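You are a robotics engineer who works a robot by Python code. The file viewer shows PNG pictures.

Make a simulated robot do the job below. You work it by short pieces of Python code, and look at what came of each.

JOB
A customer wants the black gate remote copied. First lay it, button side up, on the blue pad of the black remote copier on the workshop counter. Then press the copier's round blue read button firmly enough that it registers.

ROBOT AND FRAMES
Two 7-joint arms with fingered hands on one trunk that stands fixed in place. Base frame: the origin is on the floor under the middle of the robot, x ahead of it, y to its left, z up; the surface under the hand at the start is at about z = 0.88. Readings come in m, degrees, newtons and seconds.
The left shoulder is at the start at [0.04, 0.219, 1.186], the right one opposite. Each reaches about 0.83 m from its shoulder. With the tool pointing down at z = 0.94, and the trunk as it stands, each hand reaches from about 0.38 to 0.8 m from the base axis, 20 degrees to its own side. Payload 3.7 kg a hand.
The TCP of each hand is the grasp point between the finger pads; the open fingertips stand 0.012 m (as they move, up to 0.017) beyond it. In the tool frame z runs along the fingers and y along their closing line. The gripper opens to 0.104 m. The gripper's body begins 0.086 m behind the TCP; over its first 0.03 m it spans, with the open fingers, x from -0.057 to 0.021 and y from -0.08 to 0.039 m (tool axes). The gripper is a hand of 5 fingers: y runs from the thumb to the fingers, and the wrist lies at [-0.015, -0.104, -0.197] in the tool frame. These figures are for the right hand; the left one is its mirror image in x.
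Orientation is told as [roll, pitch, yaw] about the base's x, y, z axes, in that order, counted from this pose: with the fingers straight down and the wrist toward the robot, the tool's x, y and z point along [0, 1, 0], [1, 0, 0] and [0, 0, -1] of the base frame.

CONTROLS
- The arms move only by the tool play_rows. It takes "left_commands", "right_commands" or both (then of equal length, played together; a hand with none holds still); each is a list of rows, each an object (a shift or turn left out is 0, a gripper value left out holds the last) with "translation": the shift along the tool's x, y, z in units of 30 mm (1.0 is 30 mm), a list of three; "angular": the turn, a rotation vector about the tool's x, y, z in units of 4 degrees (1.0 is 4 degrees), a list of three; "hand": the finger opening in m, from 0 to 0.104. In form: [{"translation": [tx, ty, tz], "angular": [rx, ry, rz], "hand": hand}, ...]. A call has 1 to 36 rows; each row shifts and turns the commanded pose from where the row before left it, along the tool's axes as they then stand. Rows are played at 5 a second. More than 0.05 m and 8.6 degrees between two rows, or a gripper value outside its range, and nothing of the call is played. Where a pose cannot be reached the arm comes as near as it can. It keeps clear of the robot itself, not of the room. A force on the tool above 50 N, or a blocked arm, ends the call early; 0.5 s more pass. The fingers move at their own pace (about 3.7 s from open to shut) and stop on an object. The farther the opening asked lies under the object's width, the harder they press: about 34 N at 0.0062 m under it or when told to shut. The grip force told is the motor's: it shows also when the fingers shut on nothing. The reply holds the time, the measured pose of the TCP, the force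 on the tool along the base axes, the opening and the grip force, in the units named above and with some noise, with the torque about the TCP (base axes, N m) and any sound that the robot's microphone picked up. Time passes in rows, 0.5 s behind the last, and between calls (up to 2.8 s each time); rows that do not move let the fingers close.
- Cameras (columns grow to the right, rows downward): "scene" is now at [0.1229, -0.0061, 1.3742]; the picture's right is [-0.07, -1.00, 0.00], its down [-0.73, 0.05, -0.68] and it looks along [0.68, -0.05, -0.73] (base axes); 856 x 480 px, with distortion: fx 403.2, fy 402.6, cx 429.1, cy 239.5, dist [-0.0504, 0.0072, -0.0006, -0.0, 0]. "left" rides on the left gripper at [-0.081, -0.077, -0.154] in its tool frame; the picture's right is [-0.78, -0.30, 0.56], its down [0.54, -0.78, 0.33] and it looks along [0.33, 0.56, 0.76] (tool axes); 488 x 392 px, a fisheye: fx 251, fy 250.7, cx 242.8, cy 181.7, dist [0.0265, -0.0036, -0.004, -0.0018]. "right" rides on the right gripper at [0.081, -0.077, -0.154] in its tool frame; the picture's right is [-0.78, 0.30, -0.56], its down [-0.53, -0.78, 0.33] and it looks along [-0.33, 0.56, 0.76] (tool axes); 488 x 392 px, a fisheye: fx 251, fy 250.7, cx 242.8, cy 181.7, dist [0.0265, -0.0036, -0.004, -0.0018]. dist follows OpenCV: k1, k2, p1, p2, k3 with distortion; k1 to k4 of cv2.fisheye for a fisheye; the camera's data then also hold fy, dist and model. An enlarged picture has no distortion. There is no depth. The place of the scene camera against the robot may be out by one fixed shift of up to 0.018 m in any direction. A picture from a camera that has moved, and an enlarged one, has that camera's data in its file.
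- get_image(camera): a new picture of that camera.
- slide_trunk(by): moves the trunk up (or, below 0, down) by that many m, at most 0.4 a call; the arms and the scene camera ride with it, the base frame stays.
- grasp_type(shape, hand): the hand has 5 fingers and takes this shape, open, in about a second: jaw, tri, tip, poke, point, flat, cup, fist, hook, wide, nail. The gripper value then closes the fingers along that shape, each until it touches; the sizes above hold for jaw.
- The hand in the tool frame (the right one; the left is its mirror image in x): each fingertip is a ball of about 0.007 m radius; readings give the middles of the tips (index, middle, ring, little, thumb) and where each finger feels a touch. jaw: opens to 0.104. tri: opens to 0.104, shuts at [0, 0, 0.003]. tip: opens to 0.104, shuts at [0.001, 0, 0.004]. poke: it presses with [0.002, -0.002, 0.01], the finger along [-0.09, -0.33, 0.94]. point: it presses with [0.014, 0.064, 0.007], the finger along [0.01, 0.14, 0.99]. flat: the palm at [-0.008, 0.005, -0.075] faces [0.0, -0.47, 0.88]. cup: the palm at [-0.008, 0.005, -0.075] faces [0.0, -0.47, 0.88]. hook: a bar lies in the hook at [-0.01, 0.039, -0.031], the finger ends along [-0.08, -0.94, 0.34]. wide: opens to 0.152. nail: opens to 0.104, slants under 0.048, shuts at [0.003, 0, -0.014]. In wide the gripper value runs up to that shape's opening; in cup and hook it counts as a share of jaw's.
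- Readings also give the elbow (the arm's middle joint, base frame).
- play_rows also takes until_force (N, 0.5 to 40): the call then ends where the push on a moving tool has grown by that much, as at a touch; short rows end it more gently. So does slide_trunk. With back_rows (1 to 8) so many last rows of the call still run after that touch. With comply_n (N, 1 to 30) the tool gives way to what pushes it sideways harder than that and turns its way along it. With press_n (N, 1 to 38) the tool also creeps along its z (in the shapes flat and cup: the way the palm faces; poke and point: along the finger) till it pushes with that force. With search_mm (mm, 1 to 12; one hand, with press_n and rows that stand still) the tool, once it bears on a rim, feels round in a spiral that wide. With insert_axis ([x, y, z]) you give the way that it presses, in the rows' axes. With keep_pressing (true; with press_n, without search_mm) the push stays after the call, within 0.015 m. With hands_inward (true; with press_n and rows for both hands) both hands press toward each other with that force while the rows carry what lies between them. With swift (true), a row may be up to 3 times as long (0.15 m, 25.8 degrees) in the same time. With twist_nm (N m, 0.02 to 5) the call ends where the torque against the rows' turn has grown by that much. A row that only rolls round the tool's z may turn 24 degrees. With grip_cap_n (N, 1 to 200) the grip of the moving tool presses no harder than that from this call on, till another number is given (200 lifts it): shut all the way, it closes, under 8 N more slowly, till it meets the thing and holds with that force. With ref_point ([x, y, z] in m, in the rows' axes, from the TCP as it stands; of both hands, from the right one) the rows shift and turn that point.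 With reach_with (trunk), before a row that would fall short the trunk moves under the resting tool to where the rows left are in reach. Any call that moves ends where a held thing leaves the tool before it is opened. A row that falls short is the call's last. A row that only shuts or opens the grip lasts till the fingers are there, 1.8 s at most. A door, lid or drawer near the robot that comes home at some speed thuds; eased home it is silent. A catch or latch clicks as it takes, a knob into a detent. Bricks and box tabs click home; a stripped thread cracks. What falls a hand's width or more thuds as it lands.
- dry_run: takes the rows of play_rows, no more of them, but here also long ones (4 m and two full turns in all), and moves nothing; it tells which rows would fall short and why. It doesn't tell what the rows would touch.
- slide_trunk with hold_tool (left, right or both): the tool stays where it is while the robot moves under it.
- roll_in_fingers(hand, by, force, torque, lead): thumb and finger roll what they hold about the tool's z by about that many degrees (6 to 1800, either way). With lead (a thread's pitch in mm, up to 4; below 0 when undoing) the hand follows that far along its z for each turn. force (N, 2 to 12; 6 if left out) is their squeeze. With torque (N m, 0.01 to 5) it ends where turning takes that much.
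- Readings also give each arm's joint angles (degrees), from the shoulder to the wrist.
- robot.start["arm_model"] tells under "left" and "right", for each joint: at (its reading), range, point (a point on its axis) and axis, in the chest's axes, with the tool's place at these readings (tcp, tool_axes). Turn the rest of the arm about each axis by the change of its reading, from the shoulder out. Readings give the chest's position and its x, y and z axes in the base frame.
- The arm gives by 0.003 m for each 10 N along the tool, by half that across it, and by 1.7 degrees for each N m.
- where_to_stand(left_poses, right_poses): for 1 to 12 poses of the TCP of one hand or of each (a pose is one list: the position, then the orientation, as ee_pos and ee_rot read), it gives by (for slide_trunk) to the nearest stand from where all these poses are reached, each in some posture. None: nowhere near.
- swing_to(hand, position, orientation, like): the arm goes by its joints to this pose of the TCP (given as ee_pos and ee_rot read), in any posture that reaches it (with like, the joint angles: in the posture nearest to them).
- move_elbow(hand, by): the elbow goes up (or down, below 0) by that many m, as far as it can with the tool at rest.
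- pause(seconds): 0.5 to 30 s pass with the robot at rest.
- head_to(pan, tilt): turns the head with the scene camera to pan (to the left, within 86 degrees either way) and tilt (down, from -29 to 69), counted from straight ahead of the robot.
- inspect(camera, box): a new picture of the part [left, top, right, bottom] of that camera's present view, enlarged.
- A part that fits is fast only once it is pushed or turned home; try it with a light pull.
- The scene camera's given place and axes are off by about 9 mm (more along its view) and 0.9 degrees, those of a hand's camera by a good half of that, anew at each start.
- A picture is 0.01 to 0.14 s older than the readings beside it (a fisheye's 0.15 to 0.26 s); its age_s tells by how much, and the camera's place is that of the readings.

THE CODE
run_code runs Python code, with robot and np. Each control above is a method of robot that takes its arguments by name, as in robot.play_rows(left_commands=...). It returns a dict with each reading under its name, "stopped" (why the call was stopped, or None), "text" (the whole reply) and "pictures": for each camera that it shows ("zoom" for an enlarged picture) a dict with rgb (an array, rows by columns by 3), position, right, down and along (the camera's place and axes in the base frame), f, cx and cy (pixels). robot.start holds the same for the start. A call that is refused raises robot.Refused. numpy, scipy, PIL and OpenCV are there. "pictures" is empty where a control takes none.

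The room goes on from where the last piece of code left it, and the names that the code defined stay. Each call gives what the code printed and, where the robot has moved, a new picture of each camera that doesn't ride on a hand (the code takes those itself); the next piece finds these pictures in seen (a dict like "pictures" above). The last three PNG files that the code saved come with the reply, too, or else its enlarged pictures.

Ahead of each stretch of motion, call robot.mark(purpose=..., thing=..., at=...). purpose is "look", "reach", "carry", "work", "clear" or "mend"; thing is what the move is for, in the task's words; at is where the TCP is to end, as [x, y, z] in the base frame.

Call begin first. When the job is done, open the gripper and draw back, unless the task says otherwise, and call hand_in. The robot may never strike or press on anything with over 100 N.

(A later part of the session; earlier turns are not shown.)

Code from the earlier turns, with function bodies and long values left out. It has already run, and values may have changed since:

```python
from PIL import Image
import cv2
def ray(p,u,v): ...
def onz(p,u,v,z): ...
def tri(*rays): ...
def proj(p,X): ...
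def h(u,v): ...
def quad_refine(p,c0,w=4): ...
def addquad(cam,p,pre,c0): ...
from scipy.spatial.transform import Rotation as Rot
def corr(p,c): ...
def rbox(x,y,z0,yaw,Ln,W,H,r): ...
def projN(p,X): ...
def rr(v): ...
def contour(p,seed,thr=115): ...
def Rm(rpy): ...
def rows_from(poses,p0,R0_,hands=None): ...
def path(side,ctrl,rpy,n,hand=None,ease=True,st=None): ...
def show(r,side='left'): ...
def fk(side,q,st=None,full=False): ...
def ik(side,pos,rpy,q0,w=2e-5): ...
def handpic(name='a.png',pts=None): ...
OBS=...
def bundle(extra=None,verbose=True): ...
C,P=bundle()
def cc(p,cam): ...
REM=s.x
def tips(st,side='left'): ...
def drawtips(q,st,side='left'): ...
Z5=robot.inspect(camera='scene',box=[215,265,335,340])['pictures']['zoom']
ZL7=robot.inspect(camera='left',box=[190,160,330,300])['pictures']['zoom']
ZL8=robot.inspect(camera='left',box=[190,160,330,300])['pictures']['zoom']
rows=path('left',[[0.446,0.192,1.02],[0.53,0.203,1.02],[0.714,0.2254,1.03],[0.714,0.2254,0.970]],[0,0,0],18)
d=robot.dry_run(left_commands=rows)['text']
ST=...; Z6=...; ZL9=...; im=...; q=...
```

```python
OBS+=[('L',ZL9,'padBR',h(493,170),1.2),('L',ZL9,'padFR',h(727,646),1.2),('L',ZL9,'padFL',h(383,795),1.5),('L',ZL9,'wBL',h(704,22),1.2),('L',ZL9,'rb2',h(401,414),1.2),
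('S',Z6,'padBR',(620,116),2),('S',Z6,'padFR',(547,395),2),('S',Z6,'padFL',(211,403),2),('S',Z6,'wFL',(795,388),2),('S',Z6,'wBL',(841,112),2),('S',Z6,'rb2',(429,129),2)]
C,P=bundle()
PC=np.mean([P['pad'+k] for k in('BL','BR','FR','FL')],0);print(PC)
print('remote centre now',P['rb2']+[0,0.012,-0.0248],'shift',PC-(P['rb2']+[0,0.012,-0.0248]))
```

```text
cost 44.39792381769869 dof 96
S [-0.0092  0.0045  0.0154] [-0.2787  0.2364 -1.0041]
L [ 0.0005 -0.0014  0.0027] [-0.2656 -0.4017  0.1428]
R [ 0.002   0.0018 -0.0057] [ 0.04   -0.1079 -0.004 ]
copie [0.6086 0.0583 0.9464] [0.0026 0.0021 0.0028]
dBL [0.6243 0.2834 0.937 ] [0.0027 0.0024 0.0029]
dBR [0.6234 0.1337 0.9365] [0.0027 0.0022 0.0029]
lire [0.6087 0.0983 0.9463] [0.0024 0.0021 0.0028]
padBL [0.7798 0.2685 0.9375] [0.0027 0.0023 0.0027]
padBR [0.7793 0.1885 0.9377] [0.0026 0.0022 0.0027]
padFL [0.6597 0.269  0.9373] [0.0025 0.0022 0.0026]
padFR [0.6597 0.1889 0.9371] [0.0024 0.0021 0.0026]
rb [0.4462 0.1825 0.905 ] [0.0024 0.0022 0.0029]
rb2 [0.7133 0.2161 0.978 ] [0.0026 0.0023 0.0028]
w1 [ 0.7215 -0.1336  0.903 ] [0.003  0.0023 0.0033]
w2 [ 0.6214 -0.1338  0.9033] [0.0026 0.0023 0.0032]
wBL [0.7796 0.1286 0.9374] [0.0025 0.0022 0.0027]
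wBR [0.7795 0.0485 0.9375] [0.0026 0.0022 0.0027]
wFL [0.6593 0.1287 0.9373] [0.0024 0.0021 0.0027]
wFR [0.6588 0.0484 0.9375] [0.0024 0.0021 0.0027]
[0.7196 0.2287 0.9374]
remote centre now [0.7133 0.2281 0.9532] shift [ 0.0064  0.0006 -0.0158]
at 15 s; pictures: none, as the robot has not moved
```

```python
tgt=np.array(ST['left_ee_pos'])+[0.004,0.0005,-0.0185]
robot.mark(purpose='carry',thing='black gate remote',at=(tgt+[0,0,0.0025]).tolist())
rows=path('left',[tgt+[0,0,0.010],tgt],[0,0,0.1],10)
ST=robot.play_rows(left_commands=rows,until_force=2.5);show(ST)
Z7=robot.inspect(camera='scene',box=[220,125,330,195])['pictures']['zoom']
ZL10=robot.inspect(camera='left',box=[190,150,340,300])['pictures']['zoom']
```

```text
t: 17.6
left_ee_pos: [0.7174, 0.2281, 0.9527]
left_ee_rot: [0.1, 0.3, 0.2]
left_wrist_force: [0.2, 0.9, -0.3]
left_torque: [-0.02, -0.04, 0.01]
left_opening: 0.0315
left_grasp_force: 11.8
left_shape: tri
left_fingertips: [[-0.0091, 0.021, 0.0036], [0.0081, 0.0209, 0.003], [0.0254, -0.0053, -0.0656], [0.0375, -0.0064, -0.0711], [-0.0014, -0.0232, 0.0029]]
left_touch: [[-0.008, 0.0162, 0.0042], [0.0072, 0.0157, 0.0035], -, -, [-0.0019, -0.0188, 0.0024]]
left_joint angles: [73.0, 21.9, -54.0, 49.5, 45.7, -65.9, 21.2]
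left_elbow: [0.333, 0.3214, 1.1079]
left joints allow a turn about the tool's z of: [30.0, -50.0]
trunk travel left (down, up): [-0.423, 0.049]
chest position: [0.0033, 0.0014, 1.1852]
chest axes: [[1.0, 0.0, -0.0035], [0.0, 1.0, -0.0001], [0.0035, 0.0001, 1.0]]
head pan, tilt: [-4.1, 46.8]
at 18 s; pictures: scene, 046_zoom.png, 047_zoom.png
```

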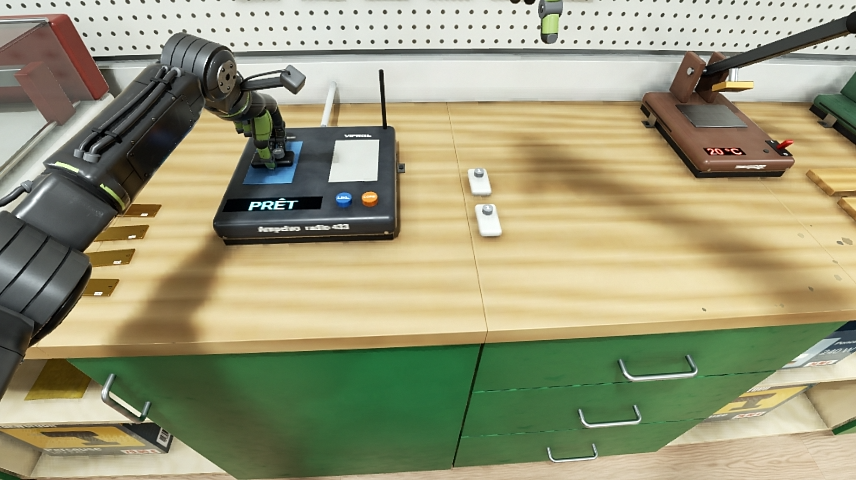

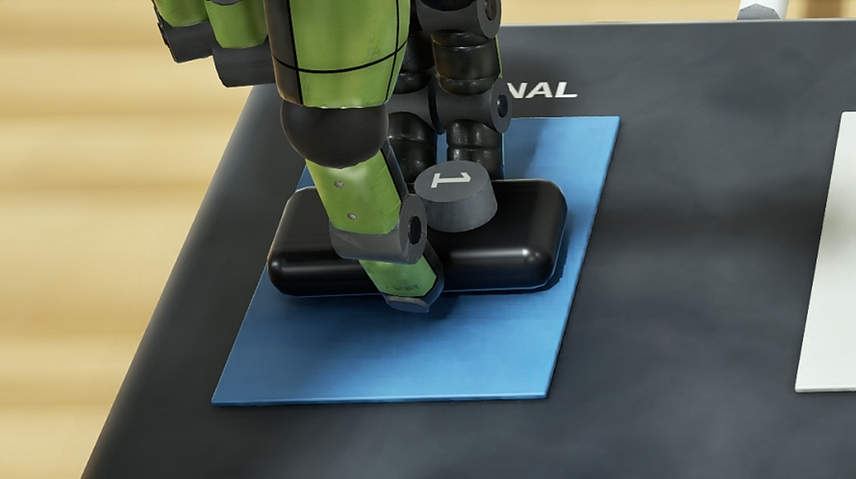

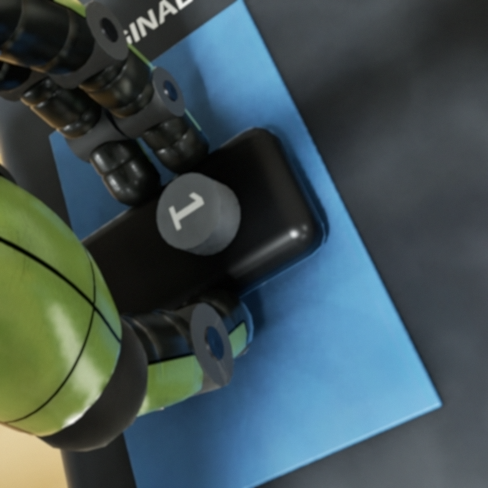

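```python
print(tri(ray(cc(Z7,'S'),451,181),ray(cc(ZL10,'L'),190,211)))
tgt=np.array(ST['left_ee_pos'])+[0,0,-0.004]
rows=path('left',[tgt],ST['left_ee_rot'],4,ease=False)
ST=robot.play_rows(left_commands=rows,until_force=2.0);show(ST)
Z7=robot.inspect(camera='scene',box=[220,125,330,195])['pictures']['zoom']
```

```text
(array([0.7168, 0.2163, 0.9605]), [6.654646126381802e-05, 6.654646126375729e-05])
t: 18.6
left_ee_pos: [0.7175, 0.2285, 0.9526]
left_ee_rot: [0.0, 0.3, 0.2]
left_wrist_force: [0.4, -0.4, 1.2]
left_torque: [-0.02, -0.06, 0.0]
left_opening: 0.0314
left_grasp_force: 12.3
left_shape: tri
left_fingertips: [[-0.0091, 0.021, 0.0036], [0.0081, 0.0209, 0.003], [0.0254, -0.0053, -0.0656], [0.0375, -0.0064, -0.0711], [-0.0023, -0.0238, 0.0027]]
left_touch: [[-0.0093, 0.0168, 0.004], [0.0079, 0.017, 0.0028], -, -, [-0.0006, -0.019, 0.0033]]
left_joint angles: [73.0, 21.8, -53.9, 49.2, 45.7, -65.8, 21.0]
left_elbow: [0.3312, 0.3209, 1.1104]
left joints allow a turn about the tool's z of: [30.0, -50.0]
trunk travel left (down, up): [-0.423, 0.049]
chest position: [0.003, 0.0013, 1.1852]
chest axes: [[1.0, 0.0, -0.0033], [0.0, 1.0, 0.0], [0.0033, 0.0, 1.0]]
head pan, tilt: [-4.1, 46.8]
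stopped in row 3 (left hand): the force on the tool changed by as much as was asked; the commanded pose now lies on the row's line, as far along as the tool got
at 19 s; pictures: scene, 050_zoom.png
```

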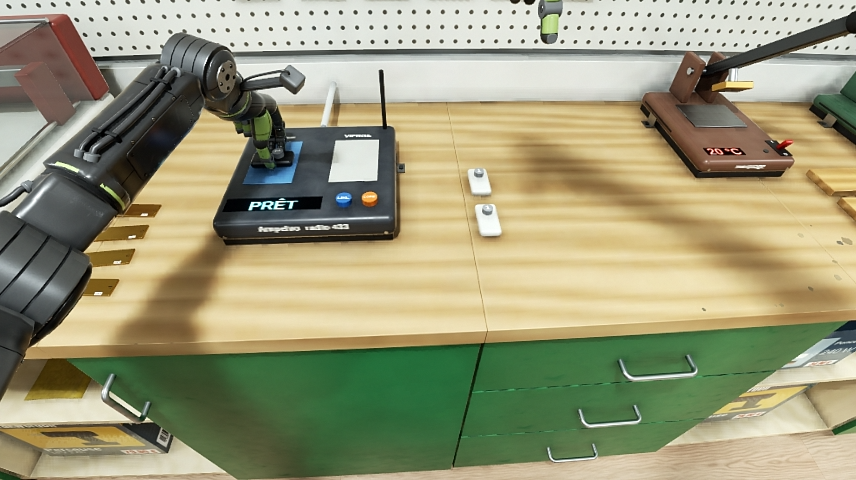

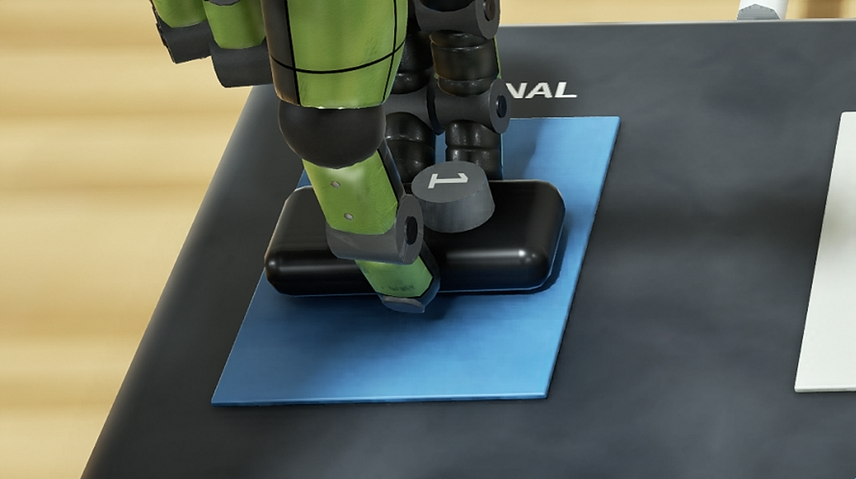

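```python
p0=np.array(ST['left_ee_pos']);R0_=Rm(ST['left_ee_rot'])
from math import comb
cp=np.array([p0,p0+[0,0,0.045],p0+[0,0,0.085],[0.63,0.125,1.04],[0.608,0.1,0.992]])
ts=np.linspace(0,1,400);k=4;cur=sum(comb(k,i)*((1-ts)**(k-i)*ts**i)[:,None]*cp[i] for i in range(k+1))
Ls=np.r_[0,np.cumsum(np.linalg.norm(np.diff(cur,axis=0),axis=1))]
rv=Rot.from_matrix(R0_.T@Rm([0,-15,0])).as_rotvec();poses=[];n=13
for i in range(1,n+1):
    s_=0.5-0.5*np.cos(np.pi*i/n);a=np.clip((s_-0.15)/0.85,0,1)
    poses.append((np.array([np.interp(s_*Ls[-1],Ls,cur[:,j]) for j in range(3)]),R0_@Rot.from_rotvec(rv*a).as_matrix()))
print(np.array([a for a,b in poses]))
rows=[{'hand':0.056}]+rows_from(poses,p0,R0_)
d=robot.dry_run(left_commands=rows)['text'];print(d)
if d.startswith('every row'):
    robot.mark(purpose='clear',thing='black gate remote',at=p0.tolist())
    ST=robot.play_rows(left_commands=rows[:1]);print(ST['left_opening'],ST['stopped'])
    if ST['left_opening']>0.045:
        robot.mark(purpose='reach',thing='round blue read button',at=[0.608,0.1,0.96])
        ST=robot.play_rows(left_commands=rows[1:]);print(ST['stopped'],ST['left_ee_pos'])
        if ST['stopped'] is None: ST=robot.grasp_type(shape='poke',hand='left')
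    show(ST)
    Z8=robot.inspect(camera='scene',box=[200,110,420,255])['pictures']['zoom']
    ZL11=robot.inspect(camera='left',box=[180,130,370,320])['pictures']['zoom']
    Image.fromarray(drawtips(cc(Z8,'S'),ST)).save('b.png')
    q=cc(ZL11,'L');im=drawtips(q,ST)
    for nme in('lire','copie'): cv2.circle(im,tuple(int(a) for a in proj(q,P[nme]).round()),2,(255,0,0),-1)
    Image.fromarray(im).resize((976,976),Image.LANCZOS).save('c.png')
```

```text
[[0.7175 0.2285 0.9558]
 [0.7174 0.2284 0.9654]
 [0.7162 0.2269 0.9805]
 [0.7109 0.2207 0.9987]
 [0.6992 0.2068 1.0138]
 [0.6832 0.188  1.0221]
 [0.6659 0.1677 1.0247]
 [0.6491 0.1479 1.0228]
 [0.634  0.1302 1.0175]
 [0.622  0.1161 1.0098]
 [0.6137 0.1065 1.0013]
 [0.6093 0.1015 0.9946]
 [0.608  0.1    0.992 ]]
every row is in reach
left fingertips at the last pose, as now bent (base frame): [[0.628, 0.09, 0.992], [0.628, 0.107, 0.993], [0.585, 0.124, 1.053], [0.582, 0.136, 1.058], [0.584, 0.098, 0.981]]
0.0556 None
None [0.6064, 0.0993, 0.9918]
t: 24.7
left_ee_pos: [0.6064, 0.0993, 0.992]
left_ee_rot: [0.1, -14.8, -0.2]
left_wrist_force: [-0.2, 1.0, 0.6]
left_torque: [0.0, 0.01, 0.0]
left_opening: 0.0
left_grasp_force: 0.0
left_shape: poke
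left_fingertips: [[-0.0022, 0.0047, 0.0043], [0.0091, -0.0028, -0.0429], [0.0252, -0.0056, -0.051], [0.0381, -0.0091, -0.0538], [-0.0117, 0.0, -0.0368]]
left_joint angles: [63.1, 27.4, -59.0, 99.3, 23.7, -81.7, 56.3]
left_elbow: [0.302, 0.3507, 1.0629]
trunk travel left (down, up): [-0.423, 0.049]
chest position: [0.0028, 0.0003, 1.1848]
chest axes: [[1.0, 0.0, -0.0029], [0.0, 1.0, 0.0001], [0.0029, -0.0001, 1.0]]
head pan, tilt: [-4.1, 46.8]
at 25 s; pictures: scene, b.png, c.png
```

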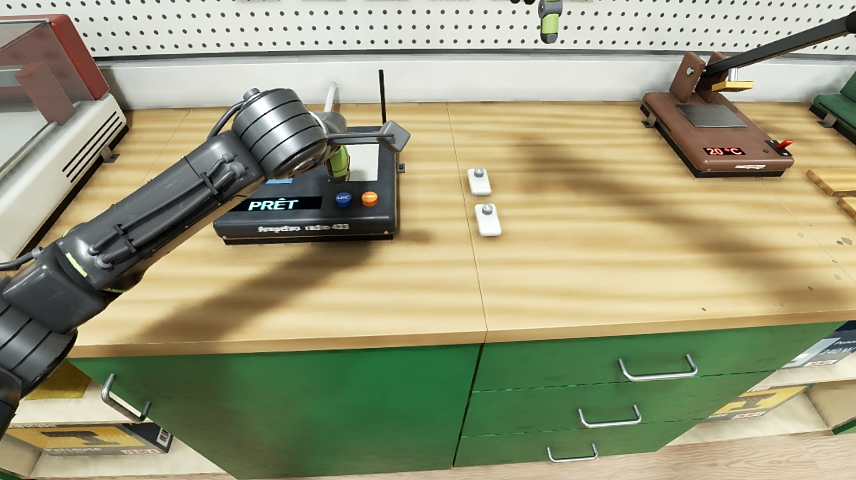

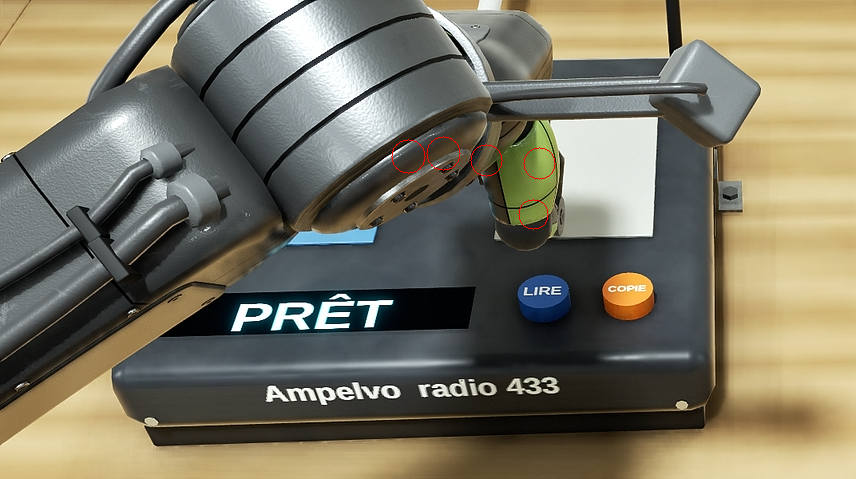

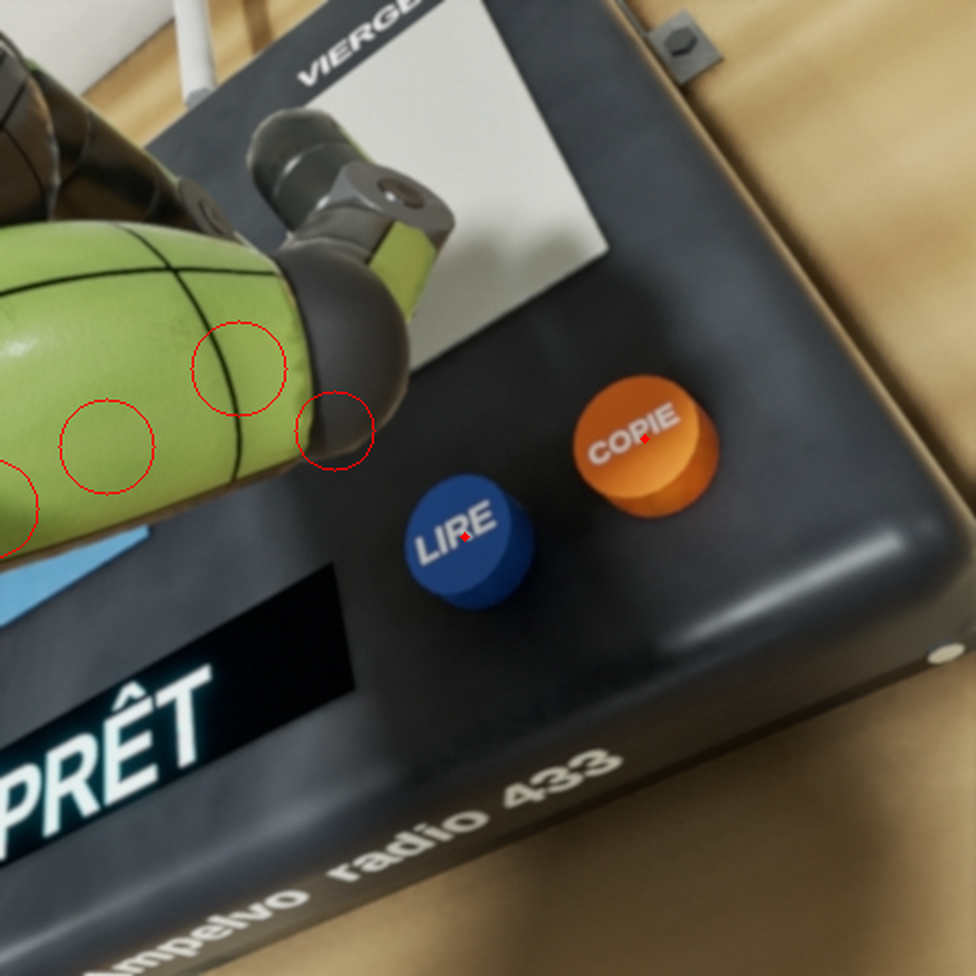

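```python
ZR4=robot.inspect(camera='right',box=[0,60,110,200])['pictures']['zoom']
Image.fromarray(drawtips(corr(ZR4,C['R']),ST)).resize((976,976),Image.LANCZOS).save('b.png')
print(tips(ST))
print('thumb knuckle',tri(ray(cc(Z8,'S'),522,222),ray(cc(ZL11,'L'),*h(315,352))))
print('lire',tri(ray(cc(Z8,'S'),543,290),ray(cc(ZL11,'L'),*h(458,533))))
```

```text
[[0.612  0.0971 0.989 ]
 [0.5928 0.1084 1.0328]
 [0.588  0.1245 1.0399]
 [0.584  0.1374 1.0418]
 [0.597  0.0876 1.0276]]
thumb knuckle (array([0.6604, 0.1146, 0.9535]), [0.005665328830107899, 0.005665328830108029])
lire (array([0.61  , 0.0991, 0.9459]), [0.0006962599432212619, 0.0006962599432213691])
at 25 s; pictures: b.png
```

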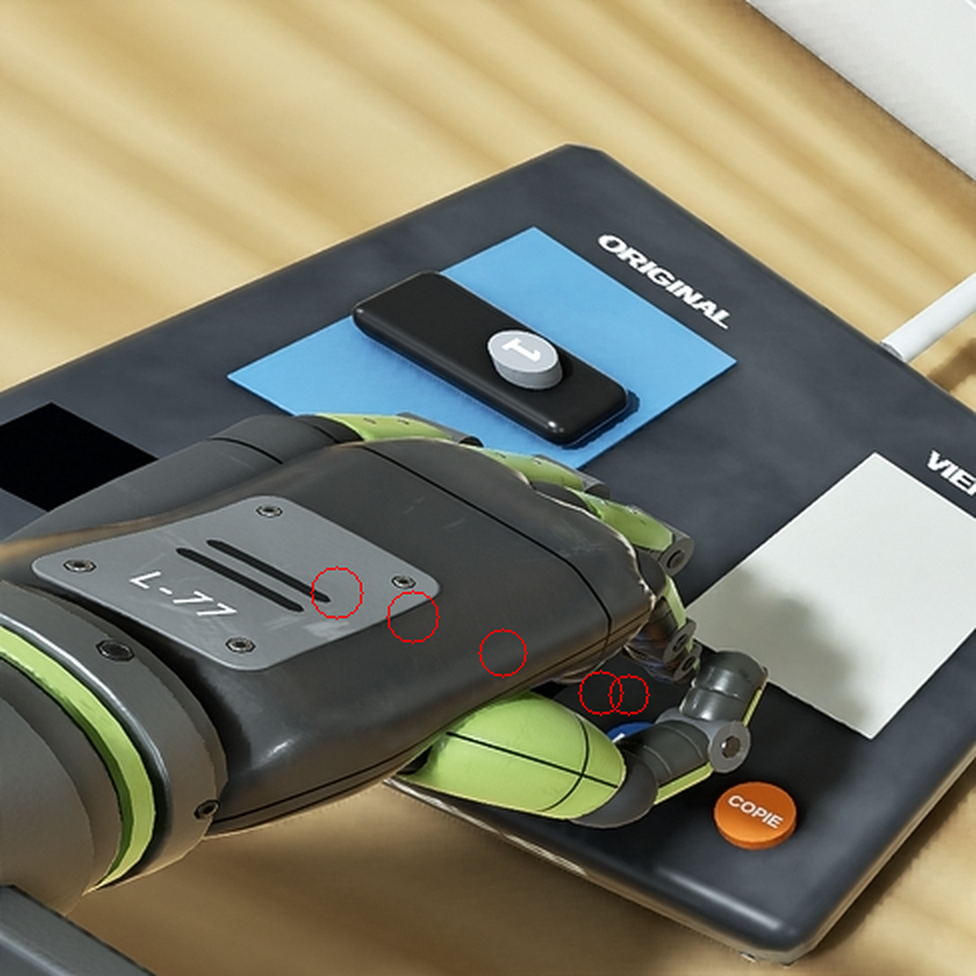

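```python
print(robot.dry_run(left_commands=[{'translation':[0,0,0]}])['text'])
g=robot.inspect(camera='left',box=[180,130,370,320]);print(g['text']);ZL12=g['pictures']['zoom']
Z9=robot.inspect(camera='scene',box=[290,135,400,215])['pictures']['zoom']
qR=corr(ZR4,C['R'])
print('thumb tip',tri(ray(qR,*h(735,675)),ray(cc(ZL11,'L'),*h(297,155))))
print('thumb joint',tri(ray(qR,*h(731,746)),ray(cc(ZL11,'L'),*h(400,190)),ray(cc(Z8,'S'),562,216)))
print('thumb knuckle',tri(ray(qR,*h(612,785)),ray(cc(ZL11,'L'),*h(315,352)),ray(cc(Z8,'S'),522,222)))
```

```text
every row is in reach
left fingertips at the last pose, as now bent (base frame): [[0.612, 0.097, 0.988], [0.593, 0.108, 1.031], [0.588, 0.124, 1.038], [0.584, 0.137, 1.041], [0.597, 0.087, 1.025]]
2.16 times; it has an f, cx and cy of its own
thumb tip (array([0.6184, 0.0654, 1.0359]), [0.0008282874887385779, 0.0008282874887386505])
thumb joint (array([0.6119, 0.0685, 1.0037]), [0.007719460878144088, 0.018296201868147552, 0.019091416629251266])
thumb knuckle (array([0.5833, 0.0816, 1.0163]), [0.01072816830242219, 0.01466060297406272, 0.01567528461879115])
at 25 s; pictures: scene, 061_zoom.png, 062_zoom.png
```

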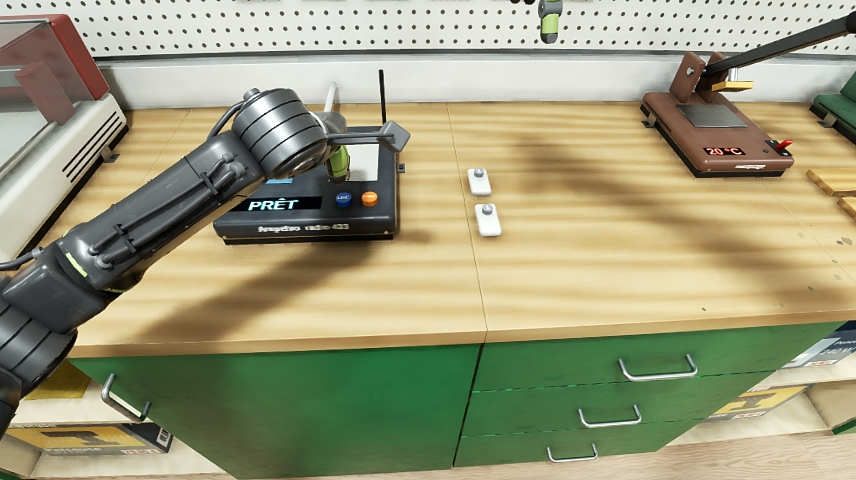

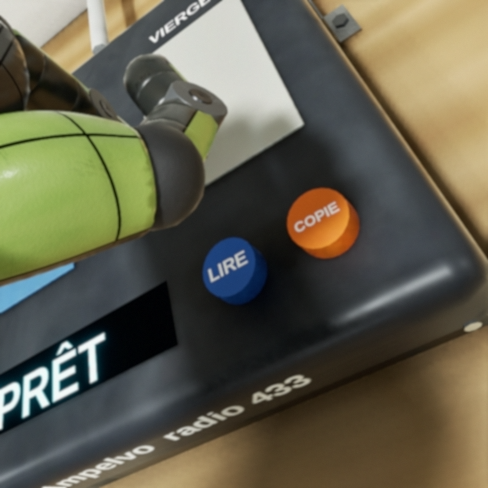

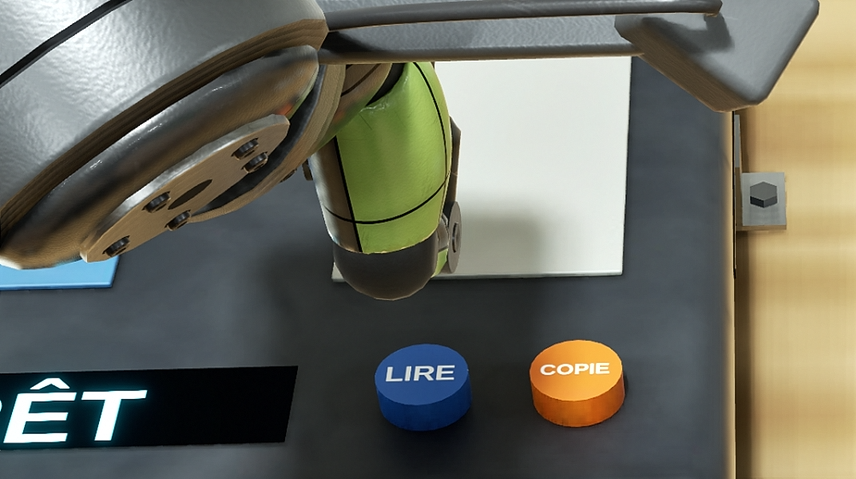

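```python
off=Rm([0,-15,0])@np.array(ST['left_fingertips'][0])
tgt=np.array([0.611,0.099,0.961])-off
robot.mark(purpose='reach',thing='round blue read button',at=tgt.tolist())
rows=path('left',[tgt+[0,0,0.012],tgt],[0,-15,0],6)
ST=robot.play_rows(left_commands=rows,until_force=3);show(ST)
print(tips(ST))
Z9=robot.inspect(camera='scene',box=[290,155,400,235])['pictures']['zoom']
ZL12=robot.inspect(camera='left',box=[180,150,330,300])['pictures']['zoom']
ZR5=robot.inspect(camera='right',box=[10,130,90,200])['pictures']['zoom']
Image.fromarray(drawtips(cc(Z9,'S'),ST)).save('a.png')
Image.fromarray(np.hstack([drawtips(cc(ZL12,'L'),ST),drawtips(cc(ZR5,'R'),ST)])).save('b.png')
```

```text
t: 26.8
left_ee_pos: [0.6063, 0.1005, 0.9632]
left_ee_rot: [0.1, -15.2, -0.2]
left_wrist_force: [-0.4, -0.9, 0.5]
left_torque: [0.02, 0.02, 0.01]
left_opening: 0.0
left_grasp_force: 0.2
left_shape: poke
left_fingertips: [[-0.0014, 0.0013, 0.0026], [0.0087, -0.0037, -0.047], [0.025, -0.007, -0.0561], [0.0374, -0.0077, -0.0618], [-0.0056, -0.003, -0.04]]
left_joint angles: [59.7, 27.9, -60.0, 99.2, 20.5, -78.7, 57.6]
left_elbow: [0.2923, 0.3523, 1.0487]
left joints allow a turn about the tool's z of: [150.0, -130.0]
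trunk travel left (down, up): [-0.423, 0.049]
chest position: [0.0027, 0.0003, 1.1848]
chest axes: [[1.0, 0.0, -0.0029], [0.0, 1.0, 0.0001], [0.0029, -0.0001, 1.0]]
head pan, tilt: [-4.1, 46.8]
[[0.6082 0.0991 0.961 ]
 [0.5904 0.1092 1.0076]
 [0.5849 0.1255 1.0155]
 [0.5828 0.1379 1.0209]
 [0.5929 0.0949 1.001 ]]
at 27 s; pictures: scene, a.png, b.png
```

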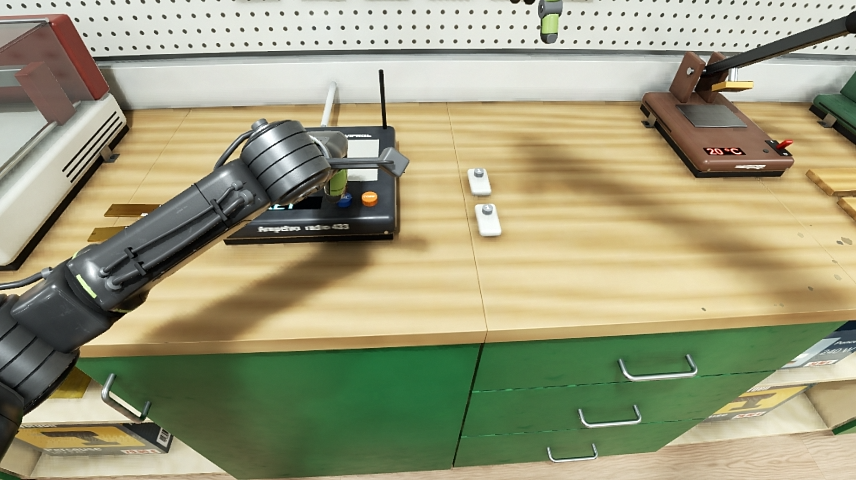

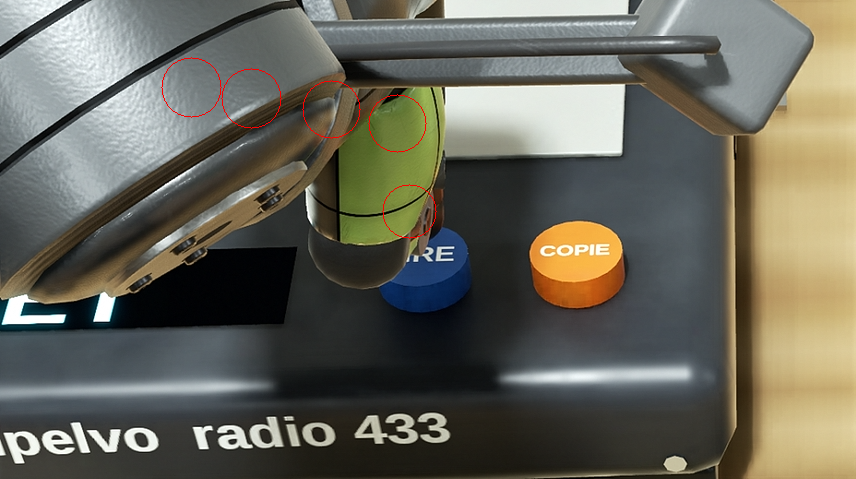

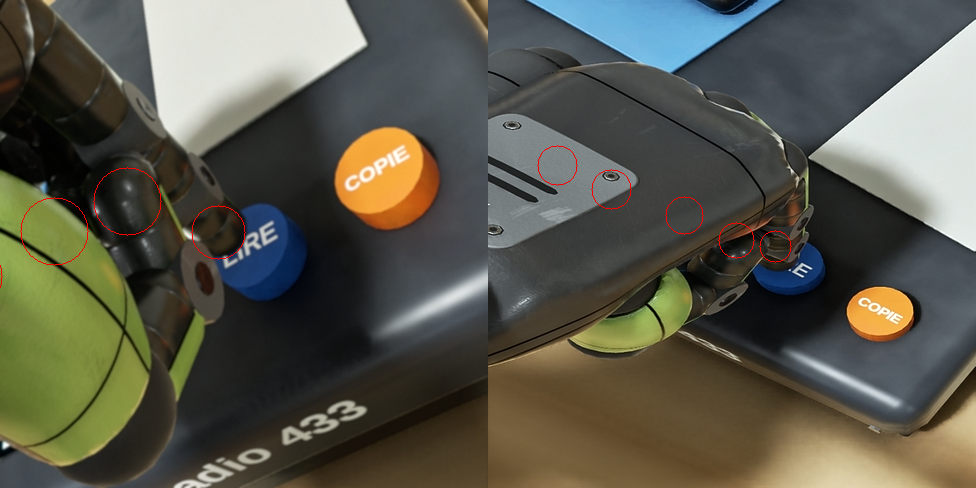

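```python
p0=np.array(ST['left_ee_pos']);tgt=p0+[0.0015,0,-0.021]
robot.mark(purpose='work',thing='round blue read button',at=(p0+[0.0015,0,-0.012]).tolist())
rows=path('left',[p0+[0.0015,0,-0.004],tgt],[0,-15,0],14,ease=False)
ST=robot.play_rows(left_commands=rows,until_force=10);show(ST)
print(tips(ST))
ZL13=robot.inspect(camera='left',box=[130,170,330,370])['pictures']['zoom']
ZR6=robot.inspect(camera='right',box=[0,70,100,200])['pictures']['zoom']
Z10=robot.inspect(camera='scene',box=[240,155,400,245])['pictures']['zoom']
```

```text
t: 30.2
left_ee_pos: [0.6076, 0.1016, 0.9511]
left_ee_rot: [-0.2, -15.4, -0.2]
left_wrist_force: [-0.4, -0.2, 2.5]
left_torque: [-0.01, -0.01, -0.02]
left_opening: 0.0
left_grasp_force: 0.1
left_shape: poke
left_fingertips: [[-0.0014, 0.0013, 0.0026], [0.0087, -0.0037, -0.047], [0.025, -0.007, -0.0561], [0.0374, -0.0077, -0.0618], [-0.0056, -0.003, -0.04]]
left_touch: [[-0.0053, 0.0032, 0.0112], -, -, -, -]
left_joint angles: [58.3, 27.7, -60.1, 98.2, 19.2, -77.0, 57.9]
left_elbow: [0.2905, 0.3502, 1.0436]
left joints allow a turn about the tool's z of: [140.0, -70.0]
trunk travel left (down, up): [-0.423, 0.049]
chest position: [0.0025, 0.0003, 1.1847]
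chest axes: [[1.0, -0.0001, -0.0027], [0.0001, 1.0, 0.0001], [0.0027, -0.0001, 1.0]]
head pan, tilt: [-4.1, 46.8]
heard: click
stopped in row 14 (left hand): the force on the tool changed by as much as was asked; the commanded pose now lies on the row's line, as far along as the tool got
[[0.6095 0.1002 0.9489]
 [0.5916 0.1105 0.9954]
 [0.5861 0.1269 1.0032]
 [0.5839 0.1393 1.0085]
 [0.5941 0.0962 0.9889]]
at 30 s; pictures: scene, 070_zoom.png, 071_zoom.png, 072_zoom.png
```

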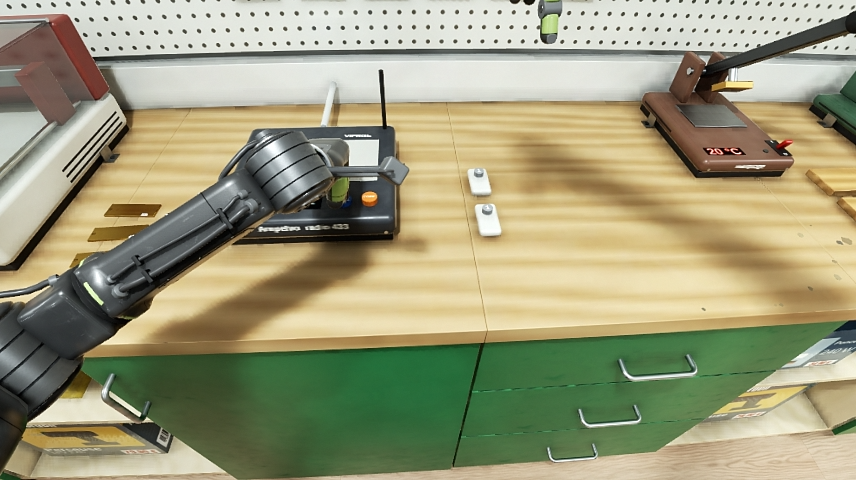

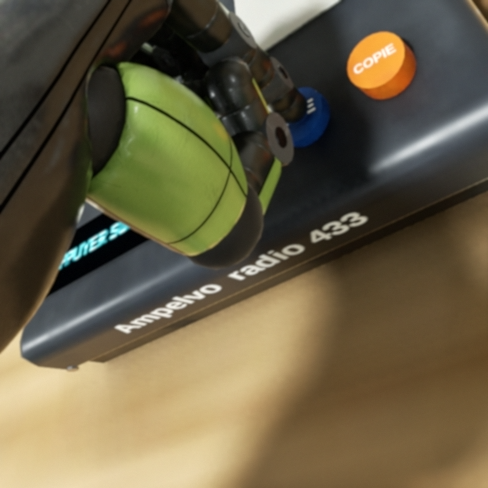

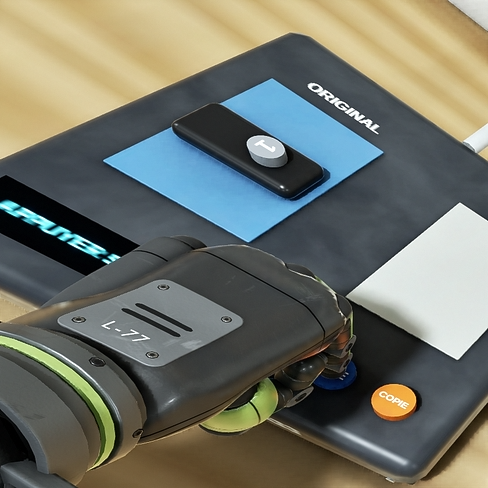

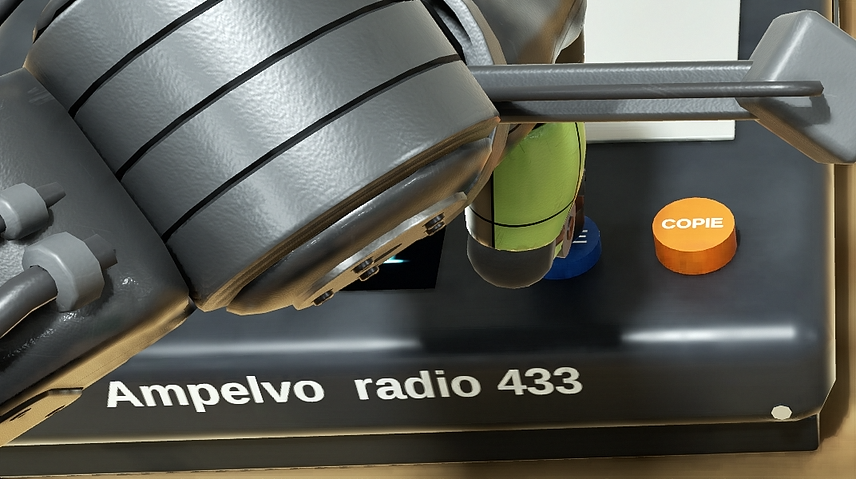

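```python
p0=np.array(ST['left_ee_pos']);tgt=[0.53,0.19,1.14]
rows=path('left',[p0+[0,0,0.09],tgt],[0,-15,0],10)
d=robot.dry_run(left_commands=rows)['text'];print(d)
if d.startswith('every row'):
    robot.mark(purpose='clear',thing='round blue read button',at=tgt)
    ST=robot.play_rows(left_commands=rows);show(ST)
    if ST['stopped'] is None: ST=robot.grasp_type(shape='jaw',hand='left');show(ST)
    a=robot.inspect(camera='scene',box=[200,110,420,255])
    b=robot.inspect(camera='right',box=[0,45,160,220])
    Lf=robot.get_image(camera='left')['pictures']['left']
    uv=proj(corr(Lf,C['L']),[0.68,0.17,0.94])
    c=robot.inspect(camera='left',box=[int(max(0,uv[0]-105)),int(max(0,uv[1]-100)),int(min(487,uv[0]+105)),int(min(391,uv[1]+100))])
```

```text
every row is in reach
left fingertips at the last pose, as now bent (base frame): [[0.532, 0.187, 1.136], [0.514, 0.197, 1.183], [0.509, 0.213, 1.191], [0.506, 0.225, 1.197], [0.517, 0.182, 1.177]]
t: 32.7
left_ee_pos: [0.5281, 0.1883, 1.1401]
left_ee_rot: [-0.1, -14.9, 0.3]
left_wrist_force: [0.7, -1.0, 0.1]
left_torque: [-0.03, 0.03, 0.0]
left_opening: 0.0
left_grasp_force: 0.0
left_shape: poke
left_fingertips: [[-0.0023, -0.0005, 0.0028], [0.0087, -0.0037, -0.047], [0.025, -0.007, -0.0561], [0.0374, -0.0077, -0.0618], [-0.0056, -0.003, -0.04]]
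left_joint angles: [73.0, 41.0, -43.2, 116.6, 44.4, -100.1, 50.3]
left_elbow: [0.2804, 0.4168, 1.1279]
left joints allow a turn about the tool's z of: [210.0, -140.0]
trunk travel left (down, up): [-0.423, 0.049]
chest position: [0.0025, 0.0007, 1.1845]
chest axes: [[1.0, 0.0, -0.0027], [0.0, 1.0, -0.0003], [0.0027, 0.0003, 1.0]]
head pan, tilt: [-4.1, 46.8]
t: 33.6
left_ee_pos: [0.5285, 0.1887, 1.1398]
left_ee_rot: [-0.1, -14.8, 0.4]
left_wrist_force: [-0.1, 0.2, 0.4]
left_torque: [-0.02, -0.01, 0.02]
left_opening: 0.0969
left_grasp_force: 0.2
left_shape: jaw
left_fingertips: [[-0.0044, 0.0524, 0.0038], [0.0107, 0.0552, 0.0039], [0.0285, 0.0522, 0.002], [0.0433, 0.0466, -0.0138], [-0.0011, -0.0574, 0.0023]]
left_joint angles: [72.9, 41.0, -43.2, 116.5, 44.4, -100.1, 50.3]
left_elbow: [0.2804, 0.4168, 1.1279]
trunk travel left (down, up): [-0.423, 0.049]
chest position: [0.0025, 0.0008, 1.1845]
chest axes: [[1.0, 0.0, -0.0027], [0.0, 1.0, -0.0003], [0.0027, 0.0003, 1.0]]
head pan, tilt: [-4.1, 46.8]
at 34 s; pictures: scene, 077_zoom.png, 078_zoom.png, 080_zoom.png
```

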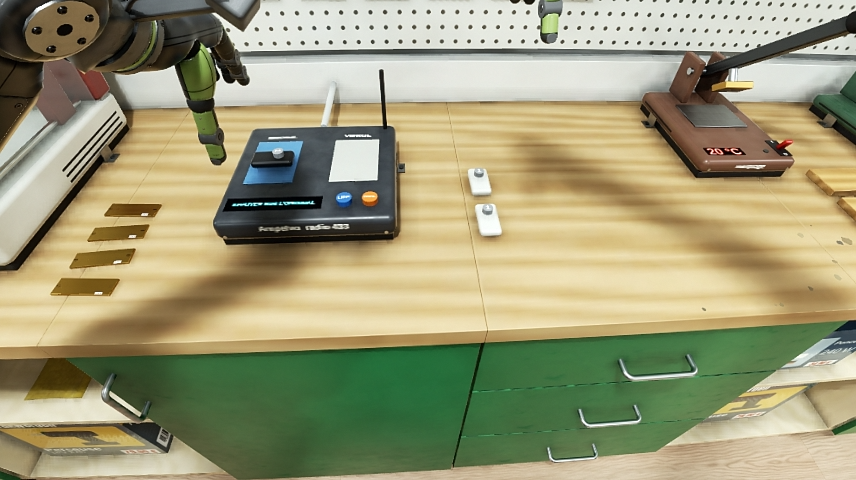

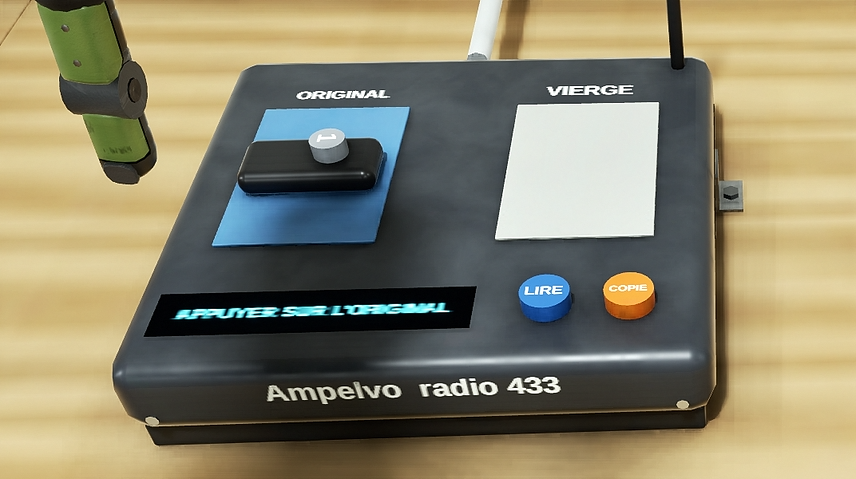

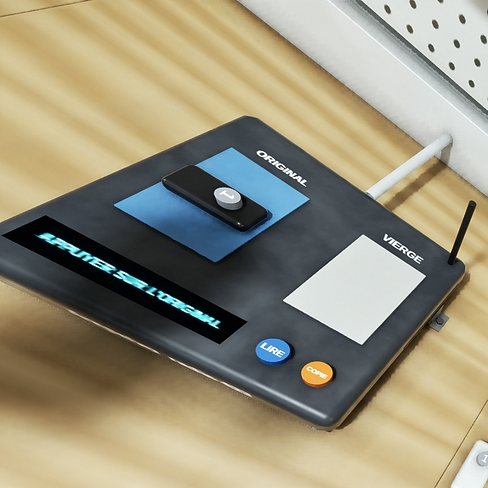

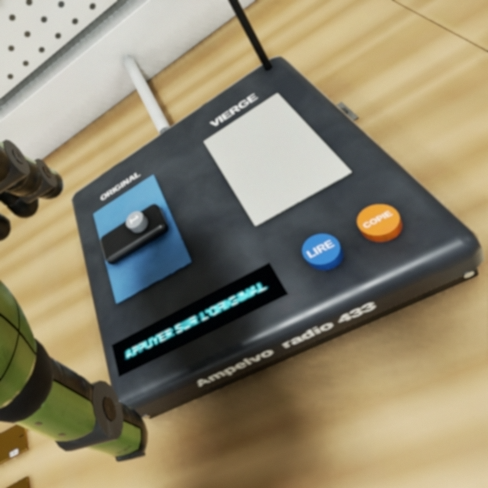

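Request:
hand_in()

```text
Handed in.
```

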